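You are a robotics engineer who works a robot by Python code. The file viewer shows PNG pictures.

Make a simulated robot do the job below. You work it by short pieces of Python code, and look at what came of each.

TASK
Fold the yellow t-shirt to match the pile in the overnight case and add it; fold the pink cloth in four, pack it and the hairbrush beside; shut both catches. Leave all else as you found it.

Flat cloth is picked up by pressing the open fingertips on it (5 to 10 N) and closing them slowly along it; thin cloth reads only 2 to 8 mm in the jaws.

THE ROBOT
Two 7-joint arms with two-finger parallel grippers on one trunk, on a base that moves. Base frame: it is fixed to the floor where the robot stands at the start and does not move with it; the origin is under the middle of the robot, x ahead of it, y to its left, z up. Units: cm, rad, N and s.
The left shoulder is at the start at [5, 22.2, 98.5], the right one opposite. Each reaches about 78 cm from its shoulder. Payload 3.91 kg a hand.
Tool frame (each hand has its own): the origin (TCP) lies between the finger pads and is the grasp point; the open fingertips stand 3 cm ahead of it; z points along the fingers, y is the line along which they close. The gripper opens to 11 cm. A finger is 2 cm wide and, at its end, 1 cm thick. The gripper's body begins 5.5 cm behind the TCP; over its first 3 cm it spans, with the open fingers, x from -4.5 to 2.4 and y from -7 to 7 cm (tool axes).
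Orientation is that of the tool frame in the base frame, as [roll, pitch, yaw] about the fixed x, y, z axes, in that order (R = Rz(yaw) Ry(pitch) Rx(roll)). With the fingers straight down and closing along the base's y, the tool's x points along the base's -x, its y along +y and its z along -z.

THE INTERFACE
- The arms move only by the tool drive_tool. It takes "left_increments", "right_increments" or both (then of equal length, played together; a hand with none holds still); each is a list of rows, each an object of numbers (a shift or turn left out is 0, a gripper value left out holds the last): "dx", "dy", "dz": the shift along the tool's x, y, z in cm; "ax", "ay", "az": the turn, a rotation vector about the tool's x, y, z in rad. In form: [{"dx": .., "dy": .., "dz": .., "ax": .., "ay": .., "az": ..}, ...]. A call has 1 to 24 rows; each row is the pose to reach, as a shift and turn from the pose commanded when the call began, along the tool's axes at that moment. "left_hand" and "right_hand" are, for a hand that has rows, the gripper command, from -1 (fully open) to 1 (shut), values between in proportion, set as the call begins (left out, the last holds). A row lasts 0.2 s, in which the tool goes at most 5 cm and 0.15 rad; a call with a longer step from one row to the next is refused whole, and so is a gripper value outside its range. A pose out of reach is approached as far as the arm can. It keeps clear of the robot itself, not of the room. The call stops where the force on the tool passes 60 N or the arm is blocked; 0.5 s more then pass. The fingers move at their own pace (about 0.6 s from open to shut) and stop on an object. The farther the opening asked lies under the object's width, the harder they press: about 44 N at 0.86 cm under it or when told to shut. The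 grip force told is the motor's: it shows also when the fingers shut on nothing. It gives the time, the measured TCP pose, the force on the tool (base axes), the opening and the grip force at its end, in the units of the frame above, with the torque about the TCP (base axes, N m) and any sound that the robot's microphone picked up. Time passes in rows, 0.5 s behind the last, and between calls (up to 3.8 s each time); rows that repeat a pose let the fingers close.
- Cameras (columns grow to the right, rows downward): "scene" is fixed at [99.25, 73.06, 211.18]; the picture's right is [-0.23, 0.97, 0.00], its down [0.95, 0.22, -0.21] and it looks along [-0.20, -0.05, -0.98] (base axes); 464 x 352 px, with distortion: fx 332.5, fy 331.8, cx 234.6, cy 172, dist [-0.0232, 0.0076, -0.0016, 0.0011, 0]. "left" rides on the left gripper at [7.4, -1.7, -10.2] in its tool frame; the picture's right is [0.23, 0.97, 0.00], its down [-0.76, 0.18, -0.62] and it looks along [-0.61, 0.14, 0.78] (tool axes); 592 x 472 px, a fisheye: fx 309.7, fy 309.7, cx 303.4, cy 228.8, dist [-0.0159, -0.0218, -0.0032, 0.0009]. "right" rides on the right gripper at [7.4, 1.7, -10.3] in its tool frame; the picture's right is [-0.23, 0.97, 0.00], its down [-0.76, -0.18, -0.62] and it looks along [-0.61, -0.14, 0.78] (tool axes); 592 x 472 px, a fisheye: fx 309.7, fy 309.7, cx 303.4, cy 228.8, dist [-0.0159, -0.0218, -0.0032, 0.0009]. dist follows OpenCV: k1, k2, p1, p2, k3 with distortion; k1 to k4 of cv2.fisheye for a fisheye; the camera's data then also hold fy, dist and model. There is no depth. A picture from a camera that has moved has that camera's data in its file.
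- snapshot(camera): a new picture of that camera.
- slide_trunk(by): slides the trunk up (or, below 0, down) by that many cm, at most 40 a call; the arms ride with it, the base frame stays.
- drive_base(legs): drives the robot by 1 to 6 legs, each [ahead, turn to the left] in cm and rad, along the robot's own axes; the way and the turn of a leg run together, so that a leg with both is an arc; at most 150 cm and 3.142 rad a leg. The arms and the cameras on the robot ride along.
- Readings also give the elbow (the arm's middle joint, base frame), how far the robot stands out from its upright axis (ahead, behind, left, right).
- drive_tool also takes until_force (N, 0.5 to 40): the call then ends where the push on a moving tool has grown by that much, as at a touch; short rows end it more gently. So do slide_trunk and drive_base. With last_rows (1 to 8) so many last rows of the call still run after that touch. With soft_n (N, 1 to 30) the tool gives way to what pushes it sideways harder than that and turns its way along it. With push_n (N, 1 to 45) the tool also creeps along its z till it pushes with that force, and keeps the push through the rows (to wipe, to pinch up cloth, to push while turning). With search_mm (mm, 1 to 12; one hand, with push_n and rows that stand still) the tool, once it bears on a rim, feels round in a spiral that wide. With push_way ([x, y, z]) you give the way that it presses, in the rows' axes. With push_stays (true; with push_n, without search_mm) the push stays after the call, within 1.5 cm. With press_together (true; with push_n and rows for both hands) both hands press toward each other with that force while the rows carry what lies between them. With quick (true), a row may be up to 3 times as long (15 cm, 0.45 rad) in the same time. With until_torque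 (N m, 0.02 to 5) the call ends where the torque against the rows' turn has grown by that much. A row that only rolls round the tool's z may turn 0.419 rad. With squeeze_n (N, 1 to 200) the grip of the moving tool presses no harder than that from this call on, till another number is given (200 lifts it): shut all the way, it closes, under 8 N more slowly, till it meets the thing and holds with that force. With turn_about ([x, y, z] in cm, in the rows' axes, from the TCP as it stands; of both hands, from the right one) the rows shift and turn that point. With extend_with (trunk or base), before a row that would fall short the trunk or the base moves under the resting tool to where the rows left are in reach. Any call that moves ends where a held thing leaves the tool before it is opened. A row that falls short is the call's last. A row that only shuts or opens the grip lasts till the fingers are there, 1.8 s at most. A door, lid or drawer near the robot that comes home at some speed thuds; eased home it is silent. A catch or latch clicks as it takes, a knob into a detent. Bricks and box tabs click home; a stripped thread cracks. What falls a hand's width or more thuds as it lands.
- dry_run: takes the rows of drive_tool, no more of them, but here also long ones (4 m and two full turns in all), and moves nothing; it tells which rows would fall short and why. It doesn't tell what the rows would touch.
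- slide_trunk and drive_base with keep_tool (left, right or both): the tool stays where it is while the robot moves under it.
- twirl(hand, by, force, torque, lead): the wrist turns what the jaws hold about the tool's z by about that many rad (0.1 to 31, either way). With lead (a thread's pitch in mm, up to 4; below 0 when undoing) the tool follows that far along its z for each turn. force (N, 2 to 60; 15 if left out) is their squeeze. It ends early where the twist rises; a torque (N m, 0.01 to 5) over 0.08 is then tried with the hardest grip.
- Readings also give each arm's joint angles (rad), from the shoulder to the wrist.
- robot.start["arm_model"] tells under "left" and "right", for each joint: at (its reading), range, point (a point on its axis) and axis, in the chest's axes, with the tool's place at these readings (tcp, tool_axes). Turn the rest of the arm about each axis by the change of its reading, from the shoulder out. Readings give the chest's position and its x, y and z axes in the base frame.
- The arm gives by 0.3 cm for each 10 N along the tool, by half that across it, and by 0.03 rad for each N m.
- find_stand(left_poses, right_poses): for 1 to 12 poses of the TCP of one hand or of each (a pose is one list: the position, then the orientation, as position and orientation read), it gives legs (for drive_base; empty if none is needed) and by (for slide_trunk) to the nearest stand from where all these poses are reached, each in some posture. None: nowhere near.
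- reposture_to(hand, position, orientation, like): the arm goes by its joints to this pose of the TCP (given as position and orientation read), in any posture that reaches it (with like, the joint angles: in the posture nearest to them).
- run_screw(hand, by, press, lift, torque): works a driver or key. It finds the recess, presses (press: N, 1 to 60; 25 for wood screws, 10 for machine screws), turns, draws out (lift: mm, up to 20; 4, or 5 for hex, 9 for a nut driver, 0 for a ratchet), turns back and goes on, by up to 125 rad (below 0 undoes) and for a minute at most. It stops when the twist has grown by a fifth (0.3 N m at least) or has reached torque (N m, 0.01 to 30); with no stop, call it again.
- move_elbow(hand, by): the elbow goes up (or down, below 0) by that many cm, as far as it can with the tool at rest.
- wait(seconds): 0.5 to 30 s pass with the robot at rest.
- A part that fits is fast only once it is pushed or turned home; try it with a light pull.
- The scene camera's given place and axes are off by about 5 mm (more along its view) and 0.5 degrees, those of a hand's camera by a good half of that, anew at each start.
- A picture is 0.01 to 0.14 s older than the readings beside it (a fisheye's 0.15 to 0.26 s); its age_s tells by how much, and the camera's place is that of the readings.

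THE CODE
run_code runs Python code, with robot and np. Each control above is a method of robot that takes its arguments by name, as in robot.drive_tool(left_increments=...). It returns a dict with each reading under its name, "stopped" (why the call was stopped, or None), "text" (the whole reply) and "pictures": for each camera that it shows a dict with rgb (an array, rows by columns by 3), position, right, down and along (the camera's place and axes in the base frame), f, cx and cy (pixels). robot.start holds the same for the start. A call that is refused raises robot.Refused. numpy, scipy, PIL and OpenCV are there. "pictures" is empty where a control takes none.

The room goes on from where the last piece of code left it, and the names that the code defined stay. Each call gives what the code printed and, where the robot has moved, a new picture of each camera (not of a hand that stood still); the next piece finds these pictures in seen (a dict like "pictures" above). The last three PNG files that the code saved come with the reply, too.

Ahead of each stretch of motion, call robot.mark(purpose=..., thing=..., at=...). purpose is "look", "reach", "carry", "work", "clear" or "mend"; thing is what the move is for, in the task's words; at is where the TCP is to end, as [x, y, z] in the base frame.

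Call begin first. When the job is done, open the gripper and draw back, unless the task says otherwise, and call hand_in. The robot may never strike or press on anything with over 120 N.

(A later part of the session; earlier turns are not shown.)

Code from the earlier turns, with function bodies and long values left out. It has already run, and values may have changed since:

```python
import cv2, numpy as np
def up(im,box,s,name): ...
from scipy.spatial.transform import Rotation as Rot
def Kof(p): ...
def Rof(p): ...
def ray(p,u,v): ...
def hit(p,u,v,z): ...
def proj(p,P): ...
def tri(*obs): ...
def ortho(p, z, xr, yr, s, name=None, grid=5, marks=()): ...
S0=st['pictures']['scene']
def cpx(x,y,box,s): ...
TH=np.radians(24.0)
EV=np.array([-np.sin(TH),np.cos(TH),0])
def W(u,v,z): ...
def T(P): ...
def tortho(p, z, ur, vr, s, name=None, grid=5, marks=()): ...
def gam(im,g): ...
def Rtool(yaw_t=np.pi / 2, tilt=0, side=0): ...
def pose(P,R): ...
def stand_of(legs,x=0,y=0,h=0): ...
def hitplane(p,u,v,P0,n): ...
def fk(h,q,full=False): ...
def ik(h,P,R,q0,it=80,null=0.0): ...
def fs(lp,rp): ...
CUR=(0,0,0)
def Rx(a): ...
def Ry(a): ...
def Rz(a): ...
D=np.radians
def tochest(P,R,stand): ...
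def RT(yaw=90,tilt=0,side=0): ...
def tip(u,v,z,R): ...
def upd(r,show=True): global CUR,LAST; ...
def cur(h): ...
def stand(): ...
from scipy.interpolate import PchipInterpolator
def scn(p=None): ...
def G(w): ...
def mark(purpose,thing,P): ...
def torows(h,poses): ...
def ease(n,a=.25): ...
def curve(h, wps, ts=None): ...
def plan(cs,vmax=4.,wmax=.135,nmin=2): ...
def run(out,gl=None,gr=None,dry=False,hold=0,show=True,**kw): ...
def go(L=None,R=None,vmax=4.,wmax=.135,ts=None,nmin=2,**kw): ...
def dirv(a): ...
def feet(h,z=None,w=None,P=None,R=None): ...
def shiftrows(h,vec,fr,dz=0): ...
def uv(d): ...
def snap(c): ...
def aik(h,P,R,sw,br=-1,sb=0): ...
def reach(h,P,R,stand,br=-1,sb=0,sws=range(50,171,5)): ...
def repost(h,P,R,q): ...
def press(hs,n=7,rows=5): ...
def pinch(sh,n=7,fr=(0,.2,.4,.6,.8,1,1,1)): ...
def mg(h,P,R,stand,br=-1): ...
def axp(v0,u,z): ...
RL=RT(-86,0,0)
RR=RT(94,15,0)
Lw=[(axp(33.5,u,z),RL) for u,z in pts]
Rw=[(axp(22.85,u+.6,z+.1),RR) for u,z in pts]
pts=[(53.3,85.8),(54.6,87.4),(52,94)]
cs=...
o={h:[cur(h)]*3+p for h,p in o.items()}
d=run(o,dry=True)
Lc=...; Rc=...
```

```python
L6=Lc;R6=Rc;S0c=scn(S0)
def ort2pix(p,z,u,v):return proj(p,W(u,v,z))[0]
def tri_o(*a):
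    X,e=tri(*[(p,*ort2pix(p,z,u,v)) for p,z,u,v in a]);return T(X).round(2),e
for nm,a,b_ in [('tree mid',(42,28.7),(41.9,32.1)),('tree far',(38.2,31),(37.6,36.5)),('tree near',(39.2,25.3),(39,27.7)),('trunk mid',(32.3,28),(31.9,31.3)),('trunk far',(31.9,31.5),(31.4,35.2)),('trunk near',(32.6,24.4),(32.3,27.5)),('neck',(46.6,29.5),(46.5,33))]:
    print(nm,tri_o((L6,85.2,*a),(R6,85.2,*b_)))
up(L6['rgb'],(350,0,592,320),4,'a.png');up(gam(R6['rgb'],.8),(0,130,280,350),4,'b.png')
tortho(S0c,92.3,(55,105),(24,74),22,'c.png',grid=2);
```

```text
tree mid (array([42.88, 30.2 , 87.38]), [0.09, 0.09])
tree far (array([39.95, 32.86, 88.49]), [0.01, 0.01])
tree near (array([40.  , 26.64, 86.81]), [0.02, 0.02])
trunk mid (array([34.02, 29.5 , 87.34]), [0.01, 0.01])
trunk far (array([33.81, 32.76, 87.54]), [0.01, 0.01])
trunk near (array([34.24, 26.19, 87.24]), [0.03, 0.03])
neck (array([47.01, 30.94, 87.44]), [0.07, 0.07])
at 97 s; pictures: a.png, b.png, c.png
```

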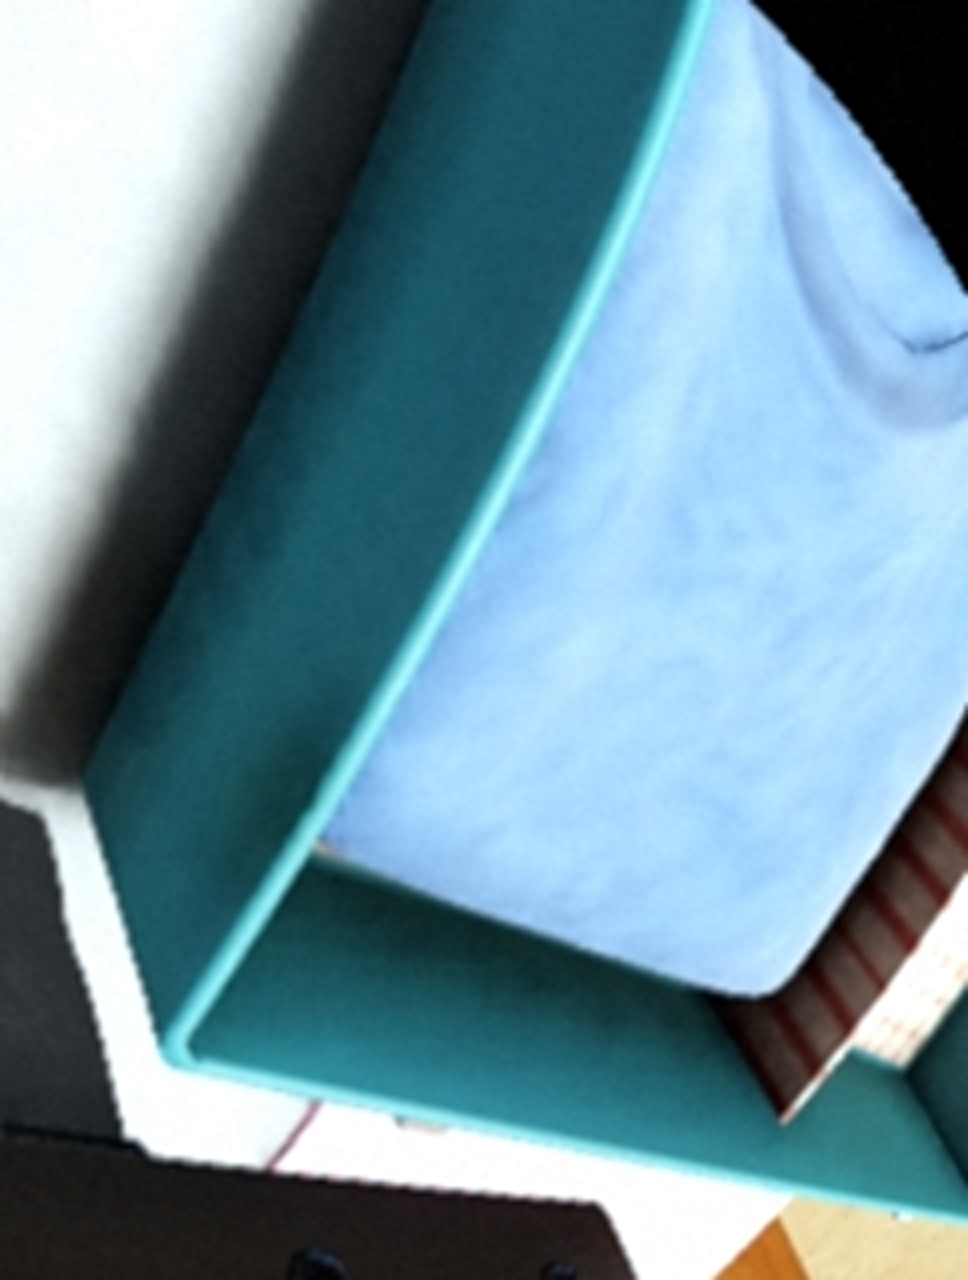

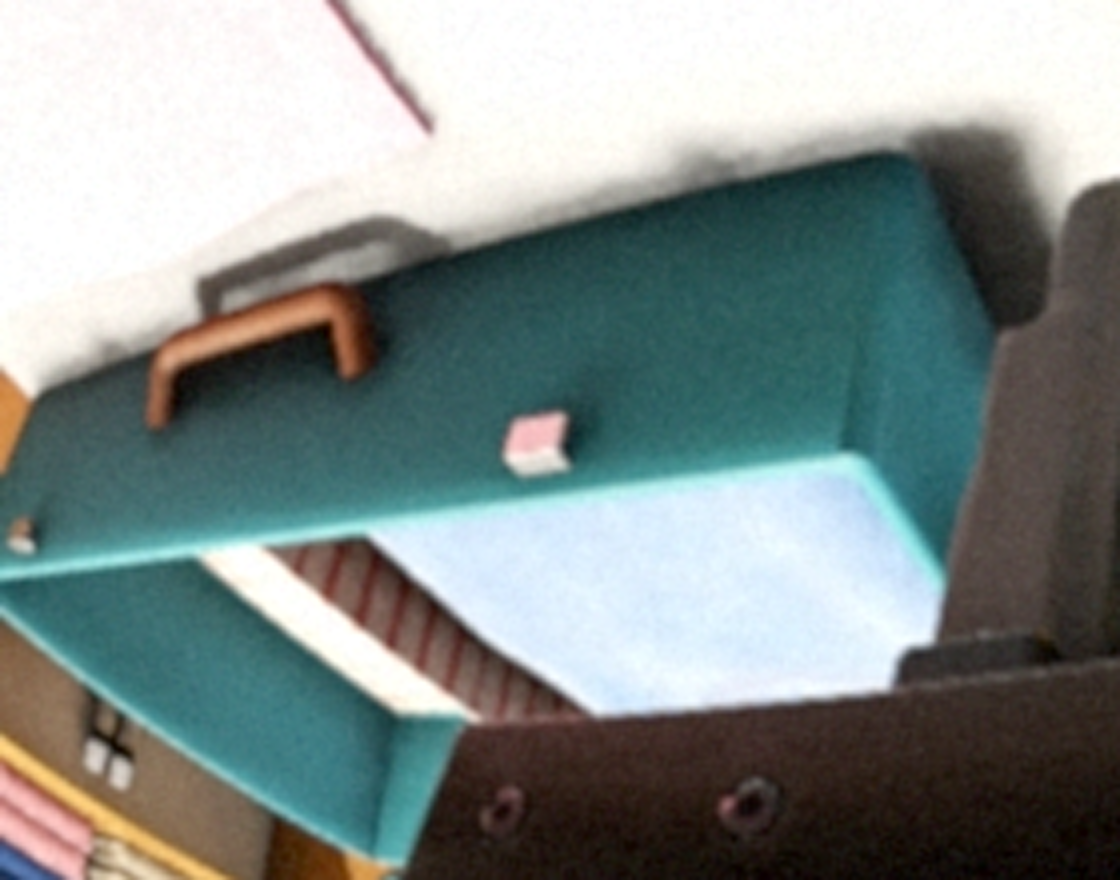

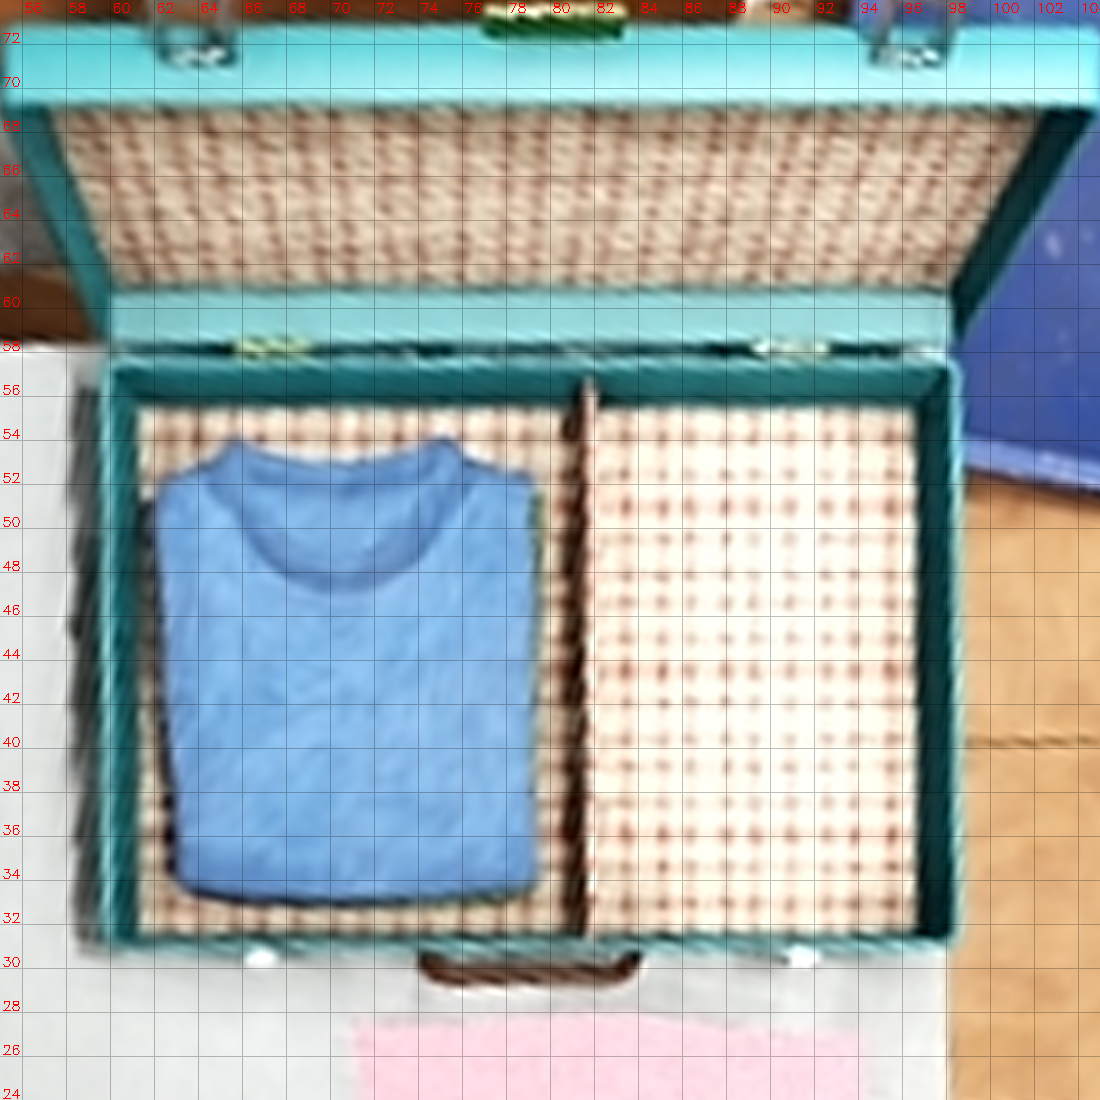

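```python
def tt(*o):X,e=tri(*o);return T(X).round(2),e
lp=lambda x,y:(L6,*cpx(x,y,(350,0),4));rp=lambda x,y:(R6,*cpx(x,y,(0,130),4));sp=lambda u,v,z=92.3:(S0c,*ort2pix(S0c,z,u,v))
print('rim FL',tt(lp(175,1052),rp(858,458)),tt(lp(175,1052),rp(858,458),sp(59.9,31.2)))
print('foot FL',T(hit(*lp(83,775),84.15)),T(hit(*rp(905,152),84.15)),'foot FR',T(hit(*rp(35,395),84.15)))
print('divider front top',tt(lp(785,1120),sp(81.6,31.6)))
print('pile FR',tt(lp(765,993),sp(79,33.3)),'neck low',tt(lp(915,425),sp(70.5,47.1)),tt(lp(915,350),sp(70.5,48.7)))
print('knob L',tt(rp(535,445),sp(66.9,30.3)),'knob R',tt(rp(22,535),sp(91.5,30.4)))
print('handle',tt(rp(335,295),sp(74.8,29.6)),tt(rp(165,360),sp(83.4,29.6)))
tortho(L6,88,(56,90),(24,58),25,'a.png',grid=2)
tortho(S0c,88,(56,90),(24,58),25,'b.png',grid=2)
tortho(L6,87.2,(28,58),(16,44),25,'c.png',grid=2);
```

```text
rim FL (array([59.98, 31.3 , 92.6 ]), [0.03, 0.03]) (array([59.97, 31.25, 92.61]), [0.06, 0.03, 0.05])
foot FL [59.74344153 31.38300485 84.15      ] [60.05018891 31.539531   84.15      ] foot FR [99.38834474 31.42328414 84.15      ]
divider front top (array([81.7 , 31.65, 90.35]), [0.05, 0.05])
pile FR (array([79.18, 33.73, 88.32]), [0.39, 0.39]) neck low (array([70.33, 47.72, 89.97]), [0.31, 0.31]) (array([70.29, 49.38, 89.23]), [0.24, 0.24])
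knob L (array([66.86, 30.31, 91.92]), [0.02, 0.02]) knob R (array([91.56, 30.38, 91.88]), [0.03, 0.03])
handle (array([74.74, 29.42, 86.92]), [0.09, 0.09]) (array([83.65, 29.59, 86.96]), [0.1, 0.1])
at 97 s; pictures: a.png, b.png, c.png
```

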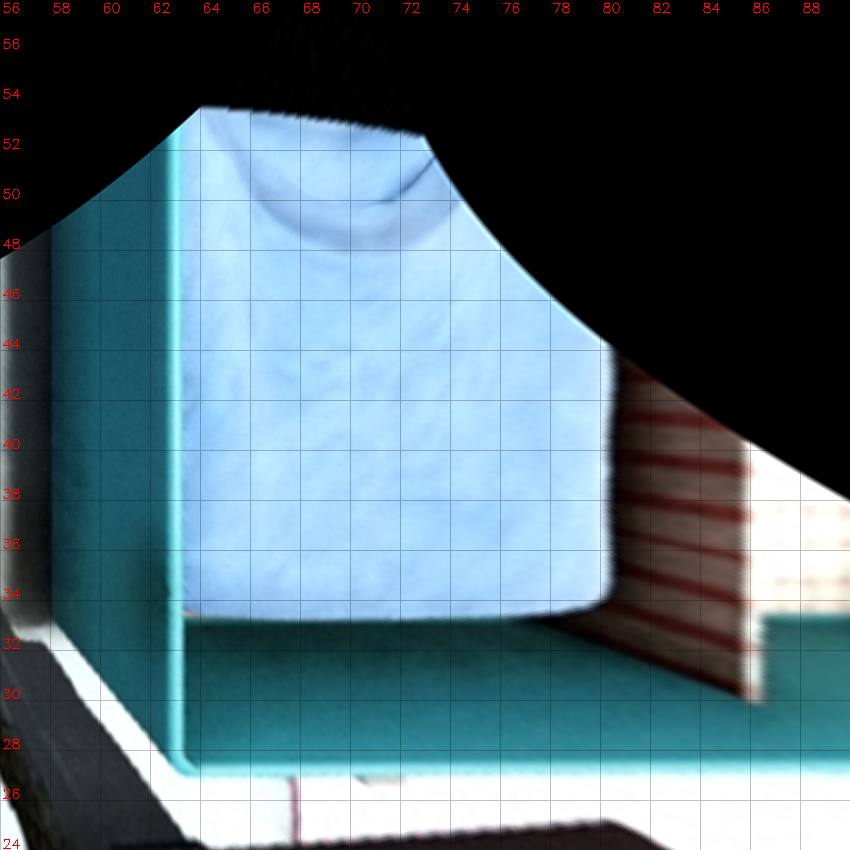

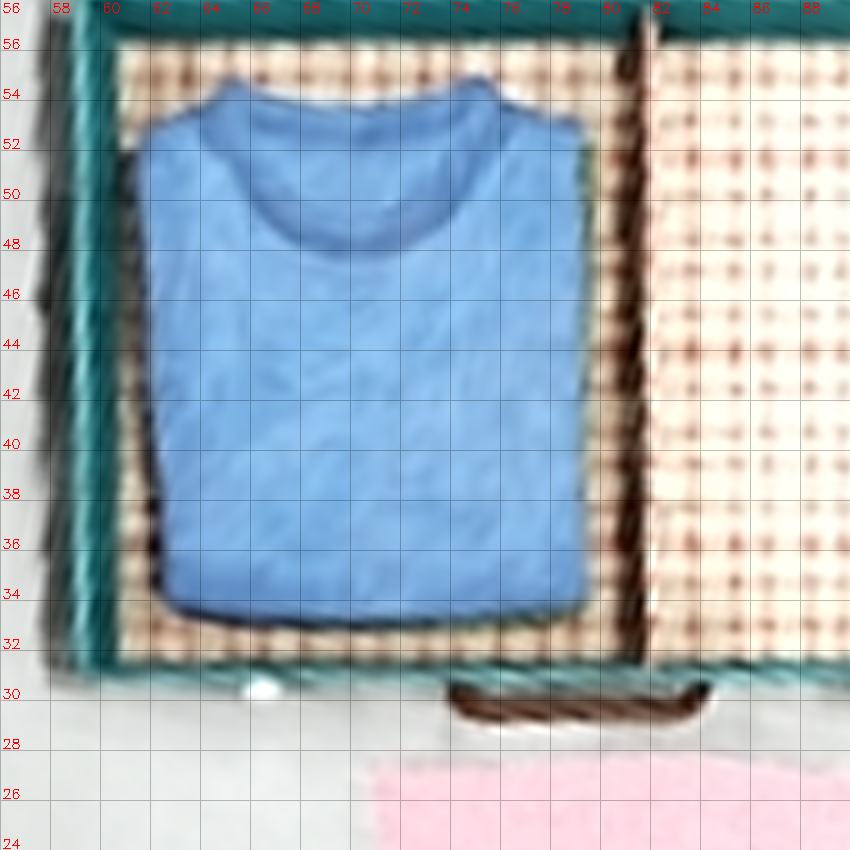

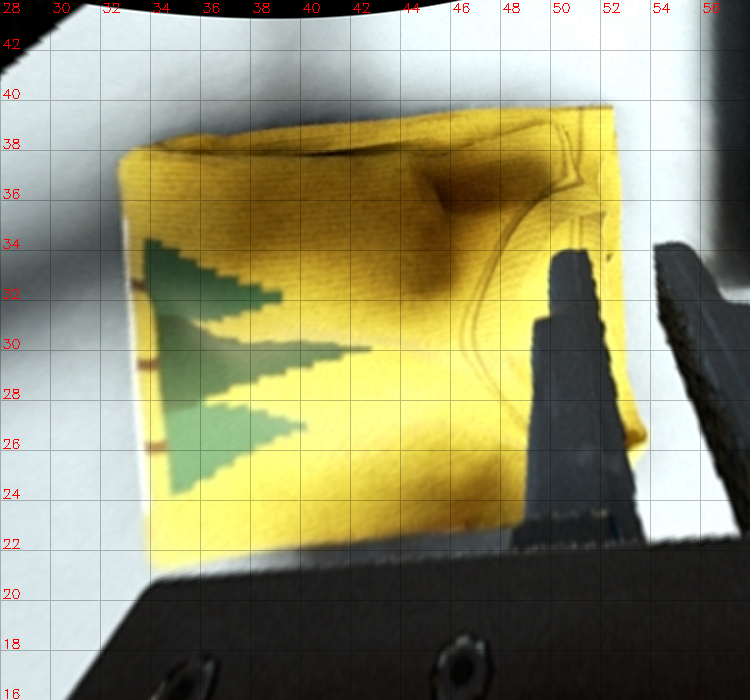

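```python
def pair(C,al,rho,half=5.5,tl=0,tr=15):
    ax=uv(dirv(al+90));Q=Rot.from_rotvec(-ax*D(rho)).as_matrix();c=W(*C)
    return (c+ax*half,Q@RT(al-90,tl)),(c-ax*half,Q@RT(al+90,tr))
l,r_=pair((33.8,29.7,90.5),3.8,5);print((Rz(-TH)@l[1][:,2]).round(2),(Rz(-TH)@r_[1][:,2]).round(2))
for sd,cases in [(stand(),[((33.8,29.7,84.5),3.8,5),((40,28,106),3.8,15),((42,25,110),40,25),((42,22,111),78,30)]),((71,-19,88,108.5),[((70.6,25,111),90,30),((70.6,55,107),90,45),((70.6,47,98),90,40),((70.6,37.3,90.5),90,25),((70.6,35,92),90,25)]),((71,-19,88,116),[((70.6,55,107),90,45),((70.6,37.3,90.5),90,25)])]:
    for c in cases:
        l,r_=pair(*c);print(c,reach('left',l[0]-3*l[1][:,2],l[1],sd),'|',reach('right',r_[0]-3*r_[1][:,2],r_[1],sd))
```

```text
[ 0.09  0.01 -1.  ] [ 0.07  0.26 -0.96]
((33.8, 29.7, 84.5), 3.8, 5) m0.69 L42 sw(50, 140) q[ 1.7  0.6 -1.8  1.7  1.7 -1.3 -1.8] | m0.38 L40 sw(60, 155) q[ 1.5 -0.  -1.6  1.8  1.2 -1.6  1.5]
((40, 28, 106), 3.8, 15) m0.61 L45 sw(60, 150) q[ 2.2  0.5 -1.8  1.5  2.2 -1.4 -1.9] | m0.47 L41 sw(100, 170) q[ 2.4  0.1 -1.8  1.7  2.1 -1.5  1.2]
((42, 25, 110), 40, 25) m0.64 L38 sw(65, 155) q[ 2.3  0.6 -1.6  1.9  1.9 -1.4 -0.9] | m0.48 L35 sw(95, 155) q[ 2.4  0.4 -1.6  2.   1.9 -1.5  0.6]
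((42, 22, 111), 78, 30) m0.44 L33 sw(95, 150) q[ 2.4  0.5 -1.6  2.1  1.9 -1.6  0. ] | m0.36 L31 sw(70, 140) q[ 2.   0.6 -1.2  2.2  1.7 -1.6 -0. ]
((70.6, 25, 111), 90, 30) m0.54 L38 sw(85, 160) q[ 2.4  0.5 -1.8  1.9  1.8 -1.4 -0.2] | m0.63 L38 sw(60, 155) q[ 2.2  0.6 -1.6  1.9  1.8 -1.3 -0.3]
((70.6, 55, 107), 90, 45) m0.46 L57 sw(50, 150) q[ 1.8  0.1 -1.6  0.6  1.3 -1.1 -0.9] | m0.43 L58 sw(50, 150) q[ 1.8  0.  -1.6  0.5  1.6 -1.  -1.2]
((70.6, 47, 98), 90, 40) m0.73 L49 sw(50, 150) q[ 1.7  0.3 -1.6  1.3  1.1 -1.3 -0.5] | m0.75 L50 sw(50, 150) q[ 1.7  0.3 -1.5  1.3  1.3 -1.  -0.7]
((70.6, 37.3, 90.5), 90, 25) m0.74 L44 sw(50, 150) q[ 1.8  0.4 -1.8  1.6  1.4 -1.3 -0.3] | m0.86 L45 sw(50, 145) q[ 1.7  0.5 -1.7  1.6  1.4 -1.1 -0.5]
((70.6, 35, 92), 90, 25) m0.71 L42 sw(50, 150) q[ 1.8  0.4 -1.8  1.7  1.4 -1.3 -0.3] | m0.85 L42 sw(50, 145) q[ 1.7  0.5 -1.6  1.7  1.4 -1.1 -0.4]
((70.6, 55, 107), 90, 45) m0.54 L55 sw(50, 150) q[ 1.7  0.1 -1.5  0.8  1.1 -1.1 -0.8] | m0.51 L56 sw(50, 145) q[ 1.7  0.1 -1.5  0.7  1.4 -0.9 -1. ]
((70.6, 37.3, 90.5), 90, 25) m0.77 L45 sw(50, 145) q[ 1.6  0.4 -1.8  1.6  1.2 -1.2 -0.3] | m0.86 L45 sw(50, 145) q[ 1.5  0.5 -1.6  1.5  1.2 -1.  -0.5]
at 97 s; pictures: none, as the robot has not moved
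```

```python
l,r_=pair((33.8,29.7,91),3.8,5)
Pt=W(37,21,98)-3*r_[1][:,2]
p,rr=tochest(Pt,r_[1],stand());q1=aik('right',p,rr,D(120))[0];print(q1.round(2))
mark('reach','yellow t-shirt',Pt)
try:
    r=repost('right',Pt,r_[1],q1)
except robot.Refused as e:print('refused',e)
```

```text
[ 2.16  0.09 -1.7   1.91  1.84 -1.38  1.47]
t 102.3 stop: None | base [ 34.5 -12.9] 76.8 chest z 108.55
  left tips [52.03 36.11 93.93] F [-1.3  0.3  0.5] w 1.56 g 0.0 elb [ 26.  24. 115.] q [ 1.81 -0.12 -1.74  0.86  1.88 -1.58 -1.88]
  right tips [36.95 21.   98.06] F [2.8 1.5 0.8] w 1.6 g 0.2 elb [ 64.  11. 124.] q [ 2.14  0.08 -1.68  1.89  1.83 -1.4   1.47]
  > stops so far: 1
at 102 s; pictures: scene, right
```

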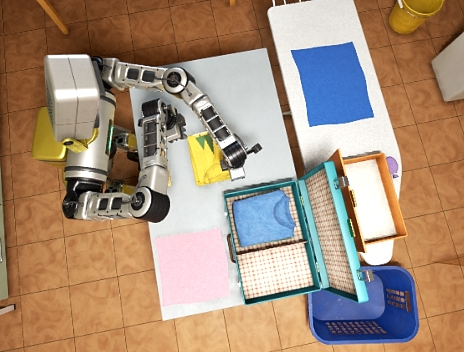

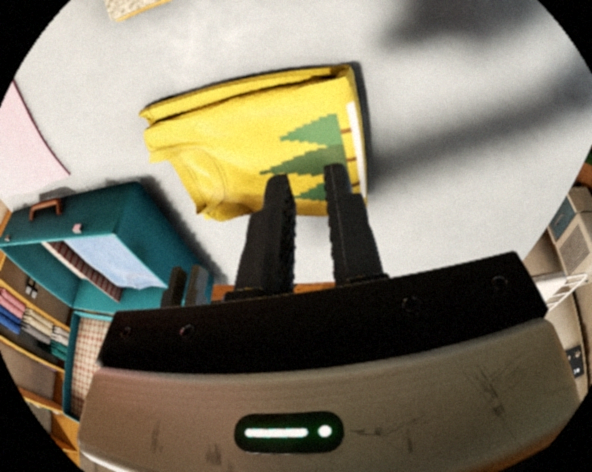

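```python
R7=seen['right']
l,r_=pair((33.9,29.7,89.6),3.8,5)
d=go(L=[l],R=[r_],dry=True)
if 'every row' in d['text']:
    r=go(L=[l],R=[r_],gl=5.4,gr=5.4,vmax=3.5)
    Rc=snap('right');Lc=snap('left')
    tortho(Rc,86,(26,46),(16,40),35,'b.png',grid=1,marks=feet('right'))
    tortho(Lc,86,(26,46),(18,42),35,'a.png',grid=1,marks=feet('left'))
```

```text
7 rows: every row is in reach
t 104.2 stop: None | base [ 34.5 -12.9] 76.8 chest z 108.6
  left tips [33.54 35.18 89.55] F [-1.1 -0.5  1.5] w 5.35 g 0.1 elb [  5.  25. 114.] q [ 1.82  0.61 -1.81  1.7   1.78 -1.37 -1.8 ]
  right tips [34.36 24.22 89.55] F [ 0.4 -1.1  3.4] w 5.4 g 0.1 elb [ 60.  14. 120.] q [ 1.98 -0.07 -1.84  1.78  1.66 -1.28  1.5 ]
  > left joints allow a turn about the tool's z of: [1.222, -5.061]
  > right joints allow a turn about the tool's z of: [1.745, -4.363]
  > stops so far: 1
at 104 s; pictures: scene, right, left, b.png, a.png
```

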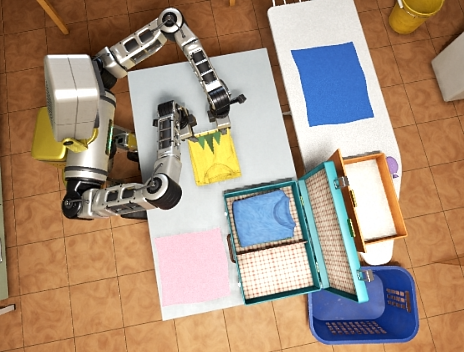

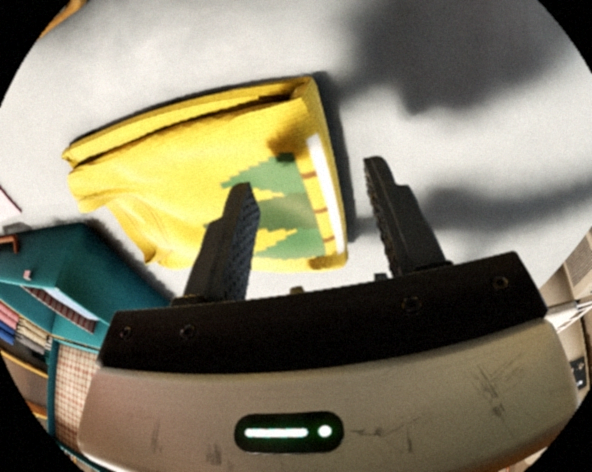

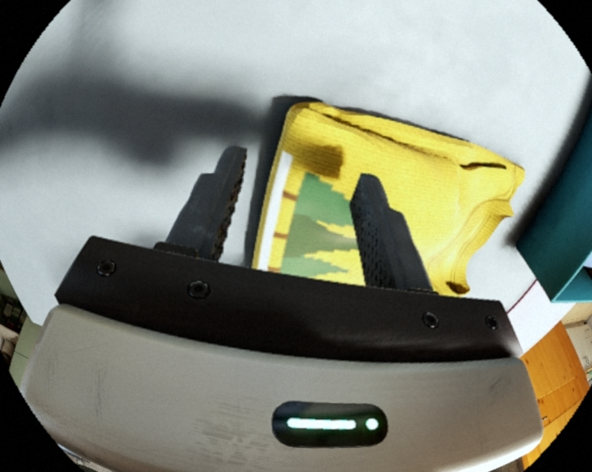

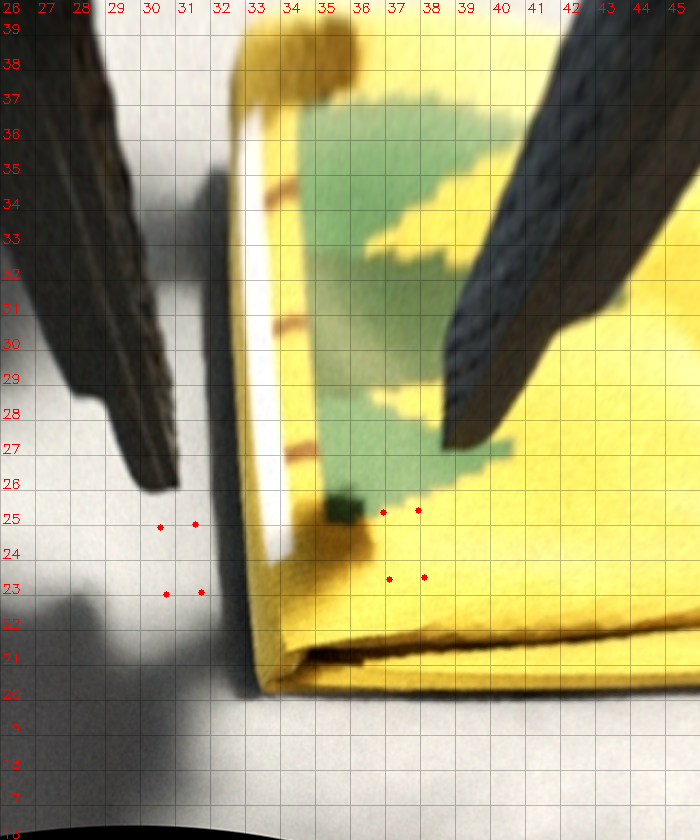

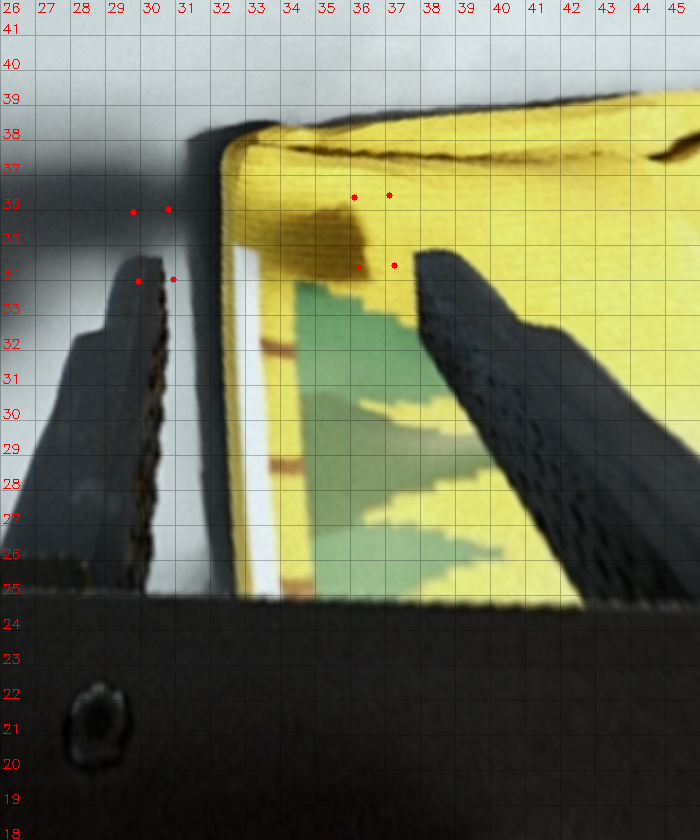

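```python
l,r_=pair((34.3,29.6,85.0),3.8,5)
go(L=[l],R=[r_],vmax=1.3,show=False)
r=press(['left','right'],n=8,rows=5)
```

```text
t 107.0 stop: None | base [ 34.5 -12.9] 76.8 chest z 108.62
  left tips [33.99 35.13 84.62] F [-1.5  0.3  5.2] w 5.35 g 0.9 elb [  5.  25. 112.] q [ 1.72  0.6  -1.84  1.68  1.7  -1.28 -1.79]
  right tips [34.6  24.24 84.71] F [0.2 0.7 6.4] w 5.4 g 0.0 elb [ 59.  15. 118.] q [ 1.91 -0.1  -1.94  1.78  1.55 -1.2   1.57]
  > left joints allow a turn about the tool's z of: [1.222, -5.061]
  > right joints allow a turn about the tool's z of: [1.396, -4.538]
  > stops so far: 1
at 107 s; pictures: scene, right, left
```

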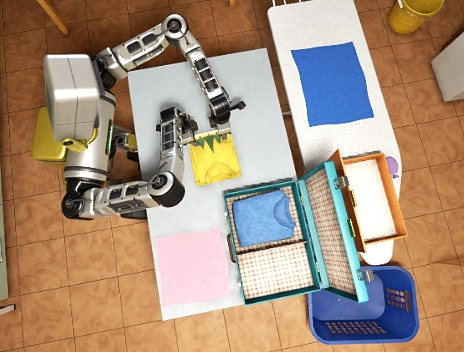

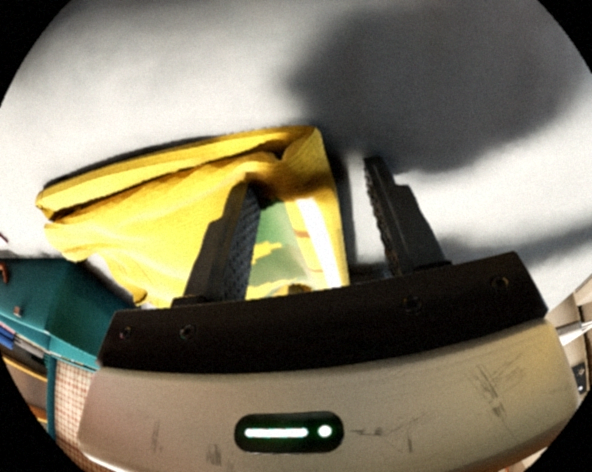

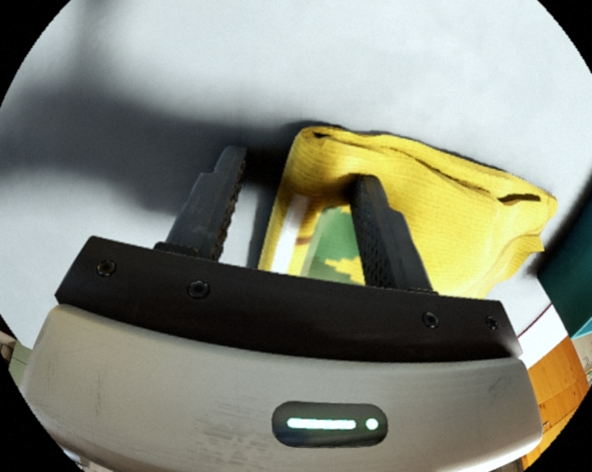

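```python
mark('carry','yellow t-shirt',W(70.6,36,93))
r=pinch({'left':uv(dirv(4))*1.6,'right':uv(dirv(4))*1.6},n=7,fr=(0,.1,.2,.3,.4,.5,.6,.7,.8,.9,1,1,1))
```

```text
t 112.7 stop: None | base [ 34.5 -12.9] 76.8 chest z 108.61
  left tips [35.55 35.24 84.78] F [-2.6  0.4  6.3] w 1.11 g 4.7 elb [  7.  26. 112.] q [ 1.71  0.55 -1.82  1.65  1.7  -1.29 -1.77]
  right tips [36.1  24.33 84.98] F [-2.   0.8  6.9] w 1.12 g 5.2 elb [ 61.  15. 118.] q [ 1.92 -0.04 -1.94  1.83  1.53 -1.19  1.56]
  > left joints allow a turn about the tool's z of: [1.222, -5.061]
  > right joints allow a turn about the tool's z of: [1.396, -4.538]
  > stops so far: 1
at 113 s; pictures: scene, right, left
```

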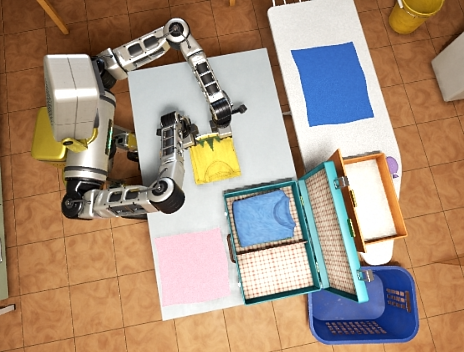

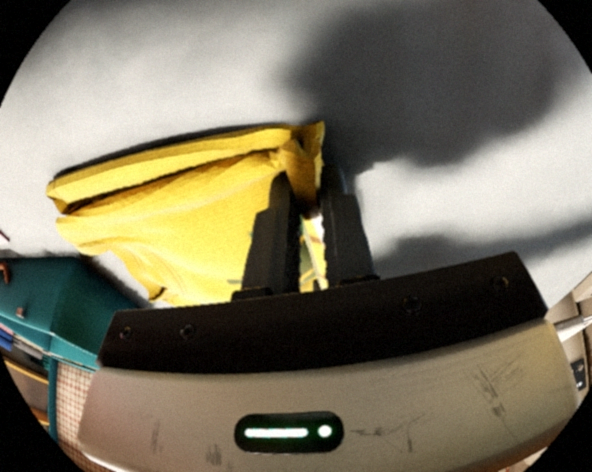

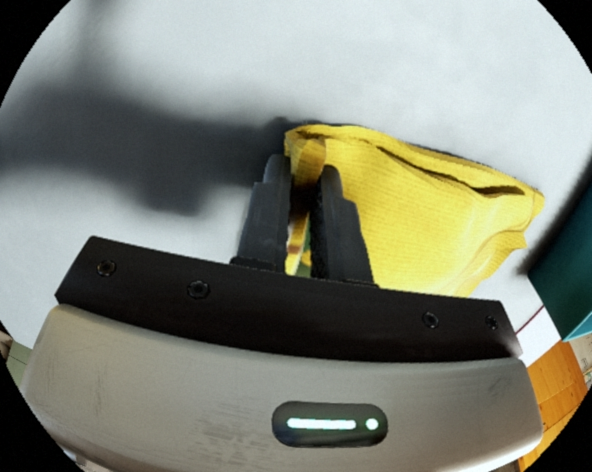

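```python
def paircurves(wps,ts=None,**kw):
    A=np.array(wps,float)
    if ts is None:
        dl=np.maximum(np.linalg.norm(np.diff(A[:,:3],axis=0),axis=1),np.abs(np.diff(A[:,3:],axis=0)).max(1)*.45);ts=np.r_[0,np.cumsum(dl)/dl.sum()]
    f=PchipInterpolator(ts,A);cs={}
    for i,h in enumerate(('left','right')):
        P0,R0=cur(h);m=pair(A[0,:3],*A[0,3:],**kw)[i];e=P0+3*R0[:,2]-m[0]
        def c(s,i=i,e=e):
            a=f(min(max(s,0),1));p,R=pair(a[:3],*a[3:],**kw)[i];return p+e*(1-s)-3*R[:,2],R
        cs[h]=c
    return cs
PW=[(35.83,29.79,84.88,3.5,5),(36.6,29.8,89,3.5,3),(40.5,30,97,3.5,0),(45,30,103,3.5,0),(45.5,29.5,106.5,3.5,0)]
o=plan(paircurves(PW),vmax=2.6);o={h:[cur(h)]+p for h,p in o.items()}
d=run(o,dry=True)
if 'every row' in d['text']: r=run(o,gl=0,gr=0,squeeze_n=35)
```

```text
14 rows: every row is in reach
t 116.1 stop: None | base [ 34.5 -12.9] 76.8 chest z 108.56
  left tips [ 45.32  35.03 106.13] F [-2.1 -0.8 -1.2] w 0.65 g 40.0 elb [ 20.  23. 122.] q [ 2.02  0.09 -1.64  1.04  1.98 -1.78 -1.87]
  right tips [ 45.84  24.1  106.31] F [ 0.5 -0.6  0.9] w 0.73 g 35.2 elb [ 72.   7. 125.] q [ 2.22  0.4  -1.63  1.84  1.96 -1.51  1.14]
  > left joints allow a turn about the tool's z of: [1.047, -5.236]
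  > right joints allow a turn about the tool's z of: [2.443, -4.189]
  > stops so far: 1
at 116 s; pictures: scene, right, left
```

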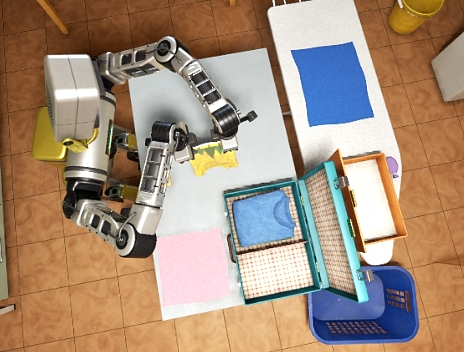

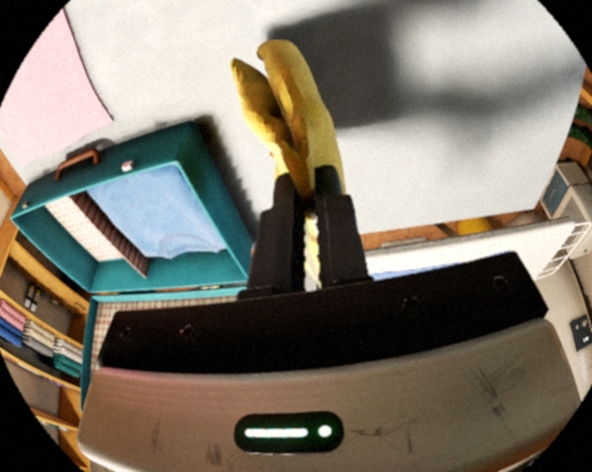

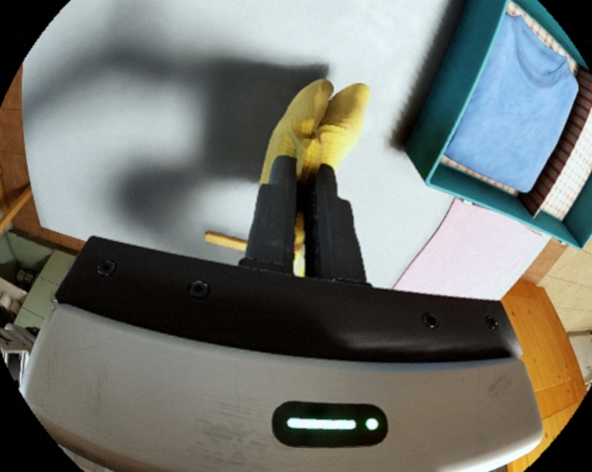

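```python
Rc=seen['right'];Lc=seen['left'];L8=Lc;R8=Rc
for p,px,v in[(Rc,(263,45),20.9),(Rc,(235,60),21.5),(Lc,(330,80),38.5),(Lc,(366,85),38)]:print(T(hitplane(p,*px,W(0,v,0),EV)).round(1))
up(seen['scene']['rgb'],(160,110,280,200),8,'a.png')
PW=[(45.58,29.56,106.2,3.2,0),(45,26,110,40,12),(44.5,23,112,79,25)]
o=plan(paircurves(PW),vmax=3.5,wmax=.11)
d=run(o,dry=True)
if 'every row' in d['text']: r=run(o)
```

```text
[47.9 20.9 93.4]
[50.2 21.5 93.9]
[46.4 38.5 95.8]
[51.  38.  88.3]
17 rows: every row is in reach
t 121.8 stop: None | base [ 34.5 -12.9] 76.8 chest z 108.53
  left tips [ 39.08  24.02 111.92] F [ 0.6 -0.1  0. ] w 0.63 g 39.5 elb [  9.  17. 130.] q [ 2.47  0.4  -1.68  1.9   2.   -1.53 -0.08]
  right tips [ 49.94  21.92 111.92] F [-2.1  0.8  2.4] w 0.7 g 34.6 elb [ 79.   2. 122.] q [ 2.14  0.7  -1.35  2.04  1.87 -1.52 -0.22]
  > left joints allow a turn about the tool's z of: [2.967, -3.316]
  > right joints allow a turn about the tool's z of: [3.316, -2.793]
  > stops so far: 1
at 122 s; pictures: scene, right, left, a.png
```

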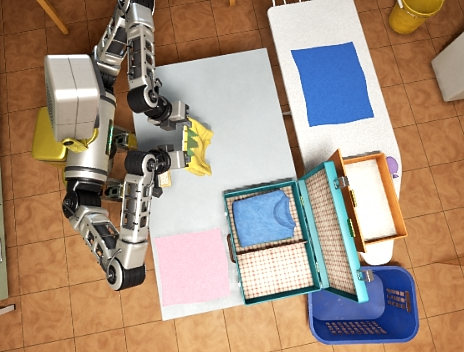

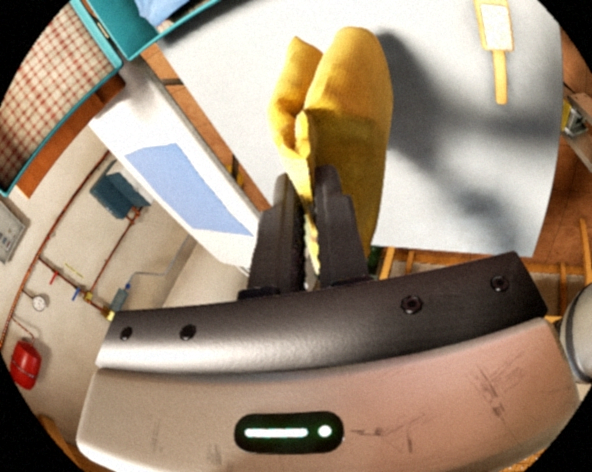

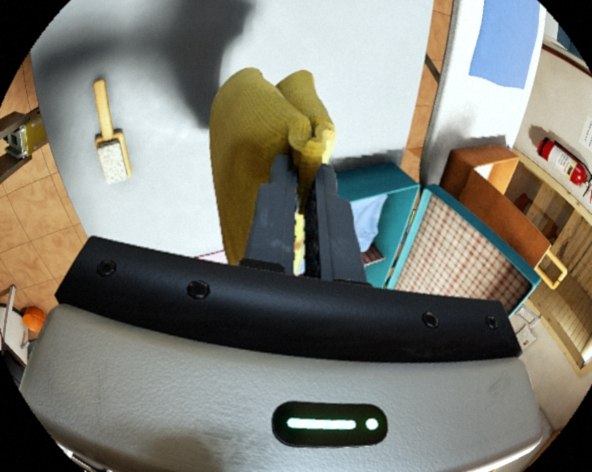

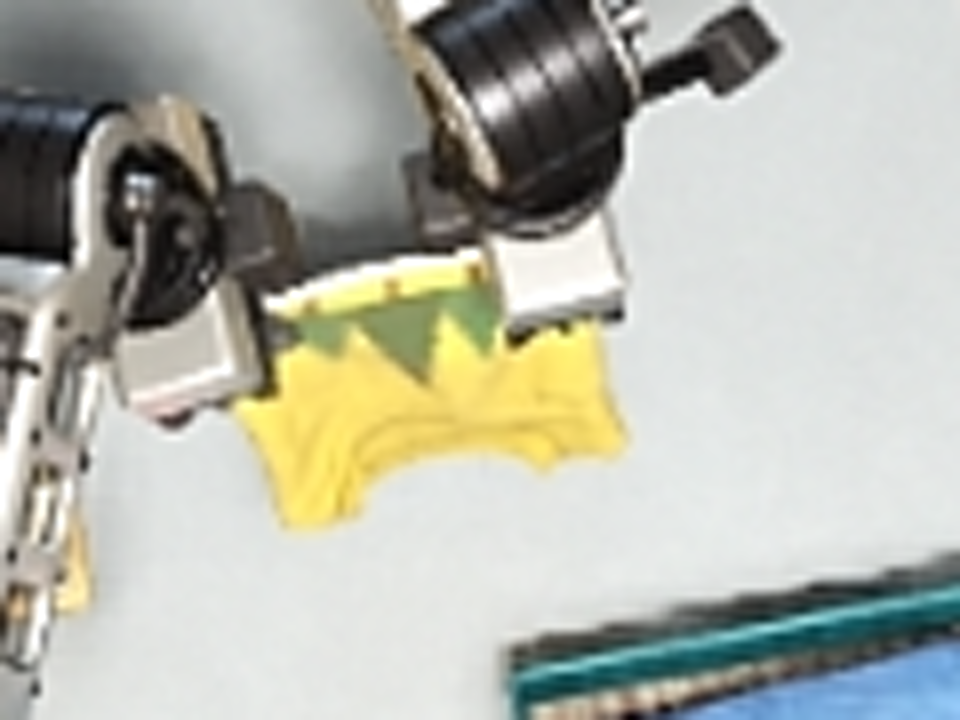

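```python
tortho(scn(),100,(30,62),(12,42),28,'a.png',grid=2)
up(gam(seen['right']['rgb'],.8),(220,0,440,290),4,'b.png')
from scipy.optimize import least_squares
def legs_to(goal,mk,x0):
    def f(x):
        a,b,h=stand_of(mk(x),*CUR);t=T([a,b,0]);return [t[0]-goal[0],t[1]-goal[1],(np.degrees(h-TH)-goal[2])]
    s=least_squares(f,x0);return [[float(a),float(b)] for a,b in mk(s.x)],s.cost
def trace(legs):
    x,y,h=CUR
    for a,t in legs:
        for k in range(3):
            x,y,h=stand_of([[a/3,t/3]],x,y,h);print(T([x,y,0])[:2].round(0),round(np.degrees(h-TH)),end='; ')
        print()
h0=stand()[2]
mk=lambda x:[[-8,0],[-12,D(x[0]-h0)],[x[1],0],[14*D(88-x[0]),D(88-x[0])],[x[2],0]]
legs,c=legs_to((71,-19.5,88),mk,[-8,30,3]);print(legs,c)
mk=lambda x:[[-8,0],[-12,D(x[0]-h0)],[x[1],0],[14*D(x[2]-x[0]),D(x[2]-x[0])],[3,0]]
legs,c=legs_to((71,-19.5,88),mk,[-8,30,88]);print(legs,c);trace(legs)
```

```text
[[-8.0, 0.0], [-12.0, -1.510665360568436], [31.529717116599628, 0.0], [23.890077719229193, 1.7064341228020852], [-0.7612067570287676, 0.0]] 5.107535457131729e-19
[[-8.0, 0.0], [-12.0, -1.6509043200145206], [30.725510088427168, 0.0], [25.853423151474363, 1.8466730822481687], [3.0, 0.0]] 1.7165613297609217e-27
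[ 34. -15.] 77; [ 33. -18.] 77; [ 33. -21.] 77; 
[ 31. -24.] 45; [ 27. -26.] 14; [ 23. -26.] -18; 
[ 33. -29.] -18; [ 43. -32.] -18; [ 53. -35.] -18; 
[ 61. -35.] 17; [ 68. -30.] 53; [ 71. -22.] 88; 
[ 71. -21.] 88; [ 71. -20.] 88; [ 71. -20.] 88;
at 122 s; pictures: a.png, b.png
```

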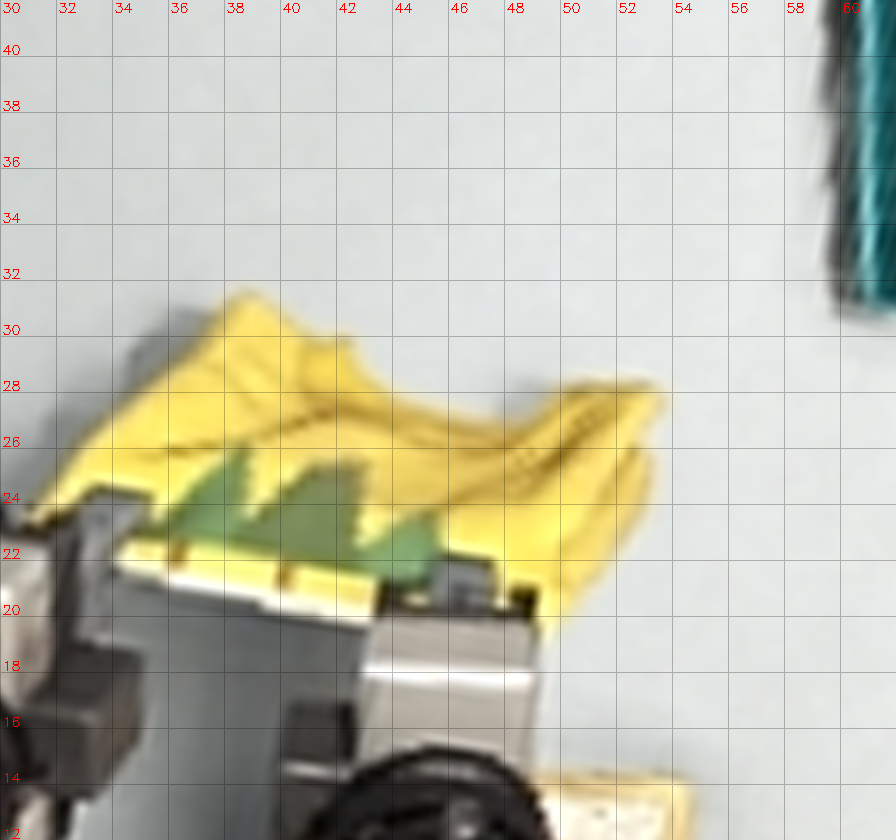

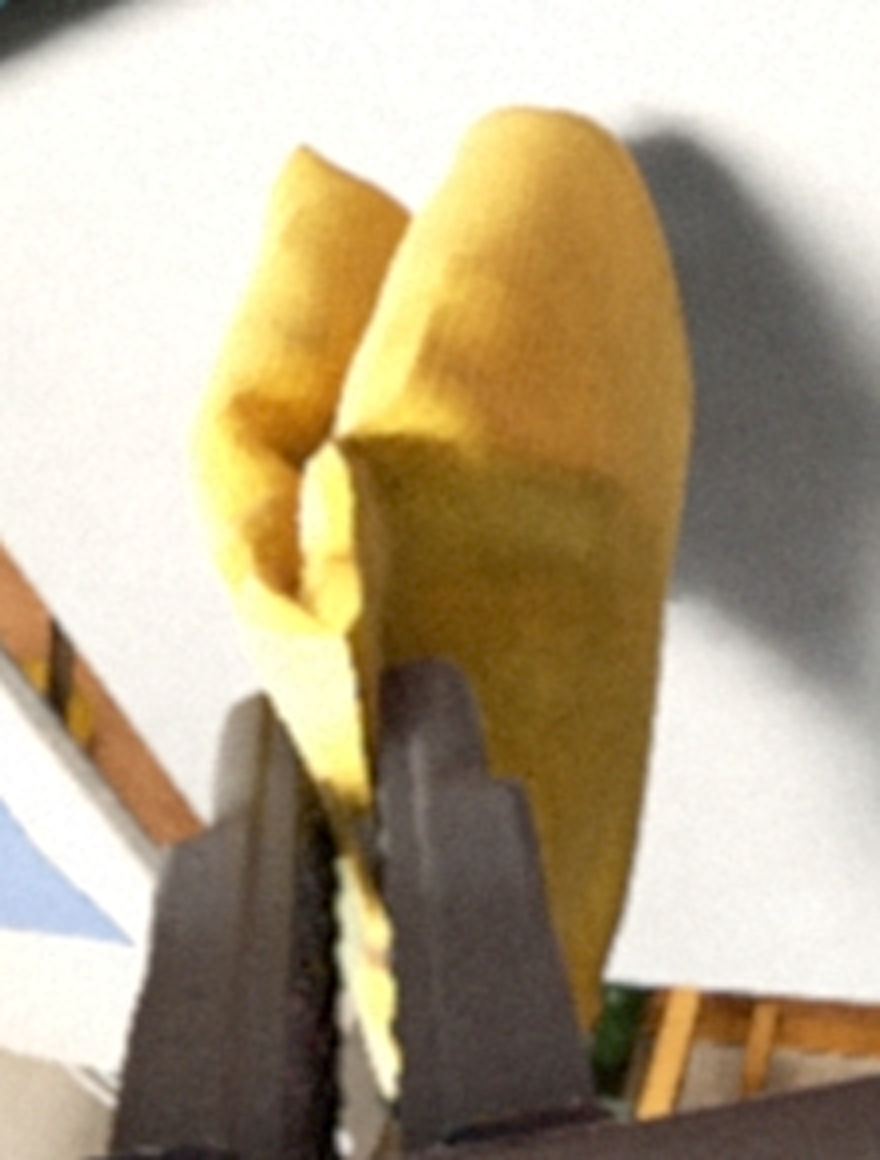

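```python
mk=lambda x:[[-12,0],[-10,D(x[0]-h0)],[x[1],0],[14*D(x[2]-x[0]),D(x[2]-x[0])],[3,0]]
legs,c=legs_to((70.5,-20.5,88),mk,[-8,30,88]);print(legs,c);trace(legs)
mark('carry','yellow t-shirt',W(70.6,17,115))
r=upd(robot.drive_base(legs=legs))
```

```text
[[-12.0, 0.0], [-10.0, -1.5889986396240334], [29.796697003335215, 0.0], [24.986743626031267, 1.7847674018593762], [3.0, 0.0]] 2.395780845199152e-18
[ 34. -17.] 77; [ 33. -21.] 77; [ 32. -25.] 77; 
[ 30. -27.] 46; [ 27. -29.] 16; [ 24. -29.] -14; 
[ 34. -32.] -14; [ 43. -34.] -14; [ 53. -37.] -14; 
[ 61. -36.] 20; [ 68. -31.] 54; [ 70. -23.] 88; 
[ 70. -22.] 88; [ 70. -21.] 88; [ 70. -20.] 88; 
t 133.6 stop: None | base [ 70.1 -21.2] 87.7 chest z 108.53
  left tips [ 67.62  16.13 111.97] F [-0.4  1.3  0.3] w 0.63 g 38.8 elb [ 39.   3. 130.] q [ 2.47  0.4  -1.68  1.9   2.   -1.54 -0.08]
  right tips [ 78.65  16.13 111.93] F [ 1.8 -0.4  1.9] w 0.69 g 34.4 elb [111.   2. 122.] q [ 2.14  0.71 -1.35  2.05  1.87 -1.52 -0.22]
  > stops so far: 1
  > cut short: leg 4
at 134 s; pictures: scene, right, left
```

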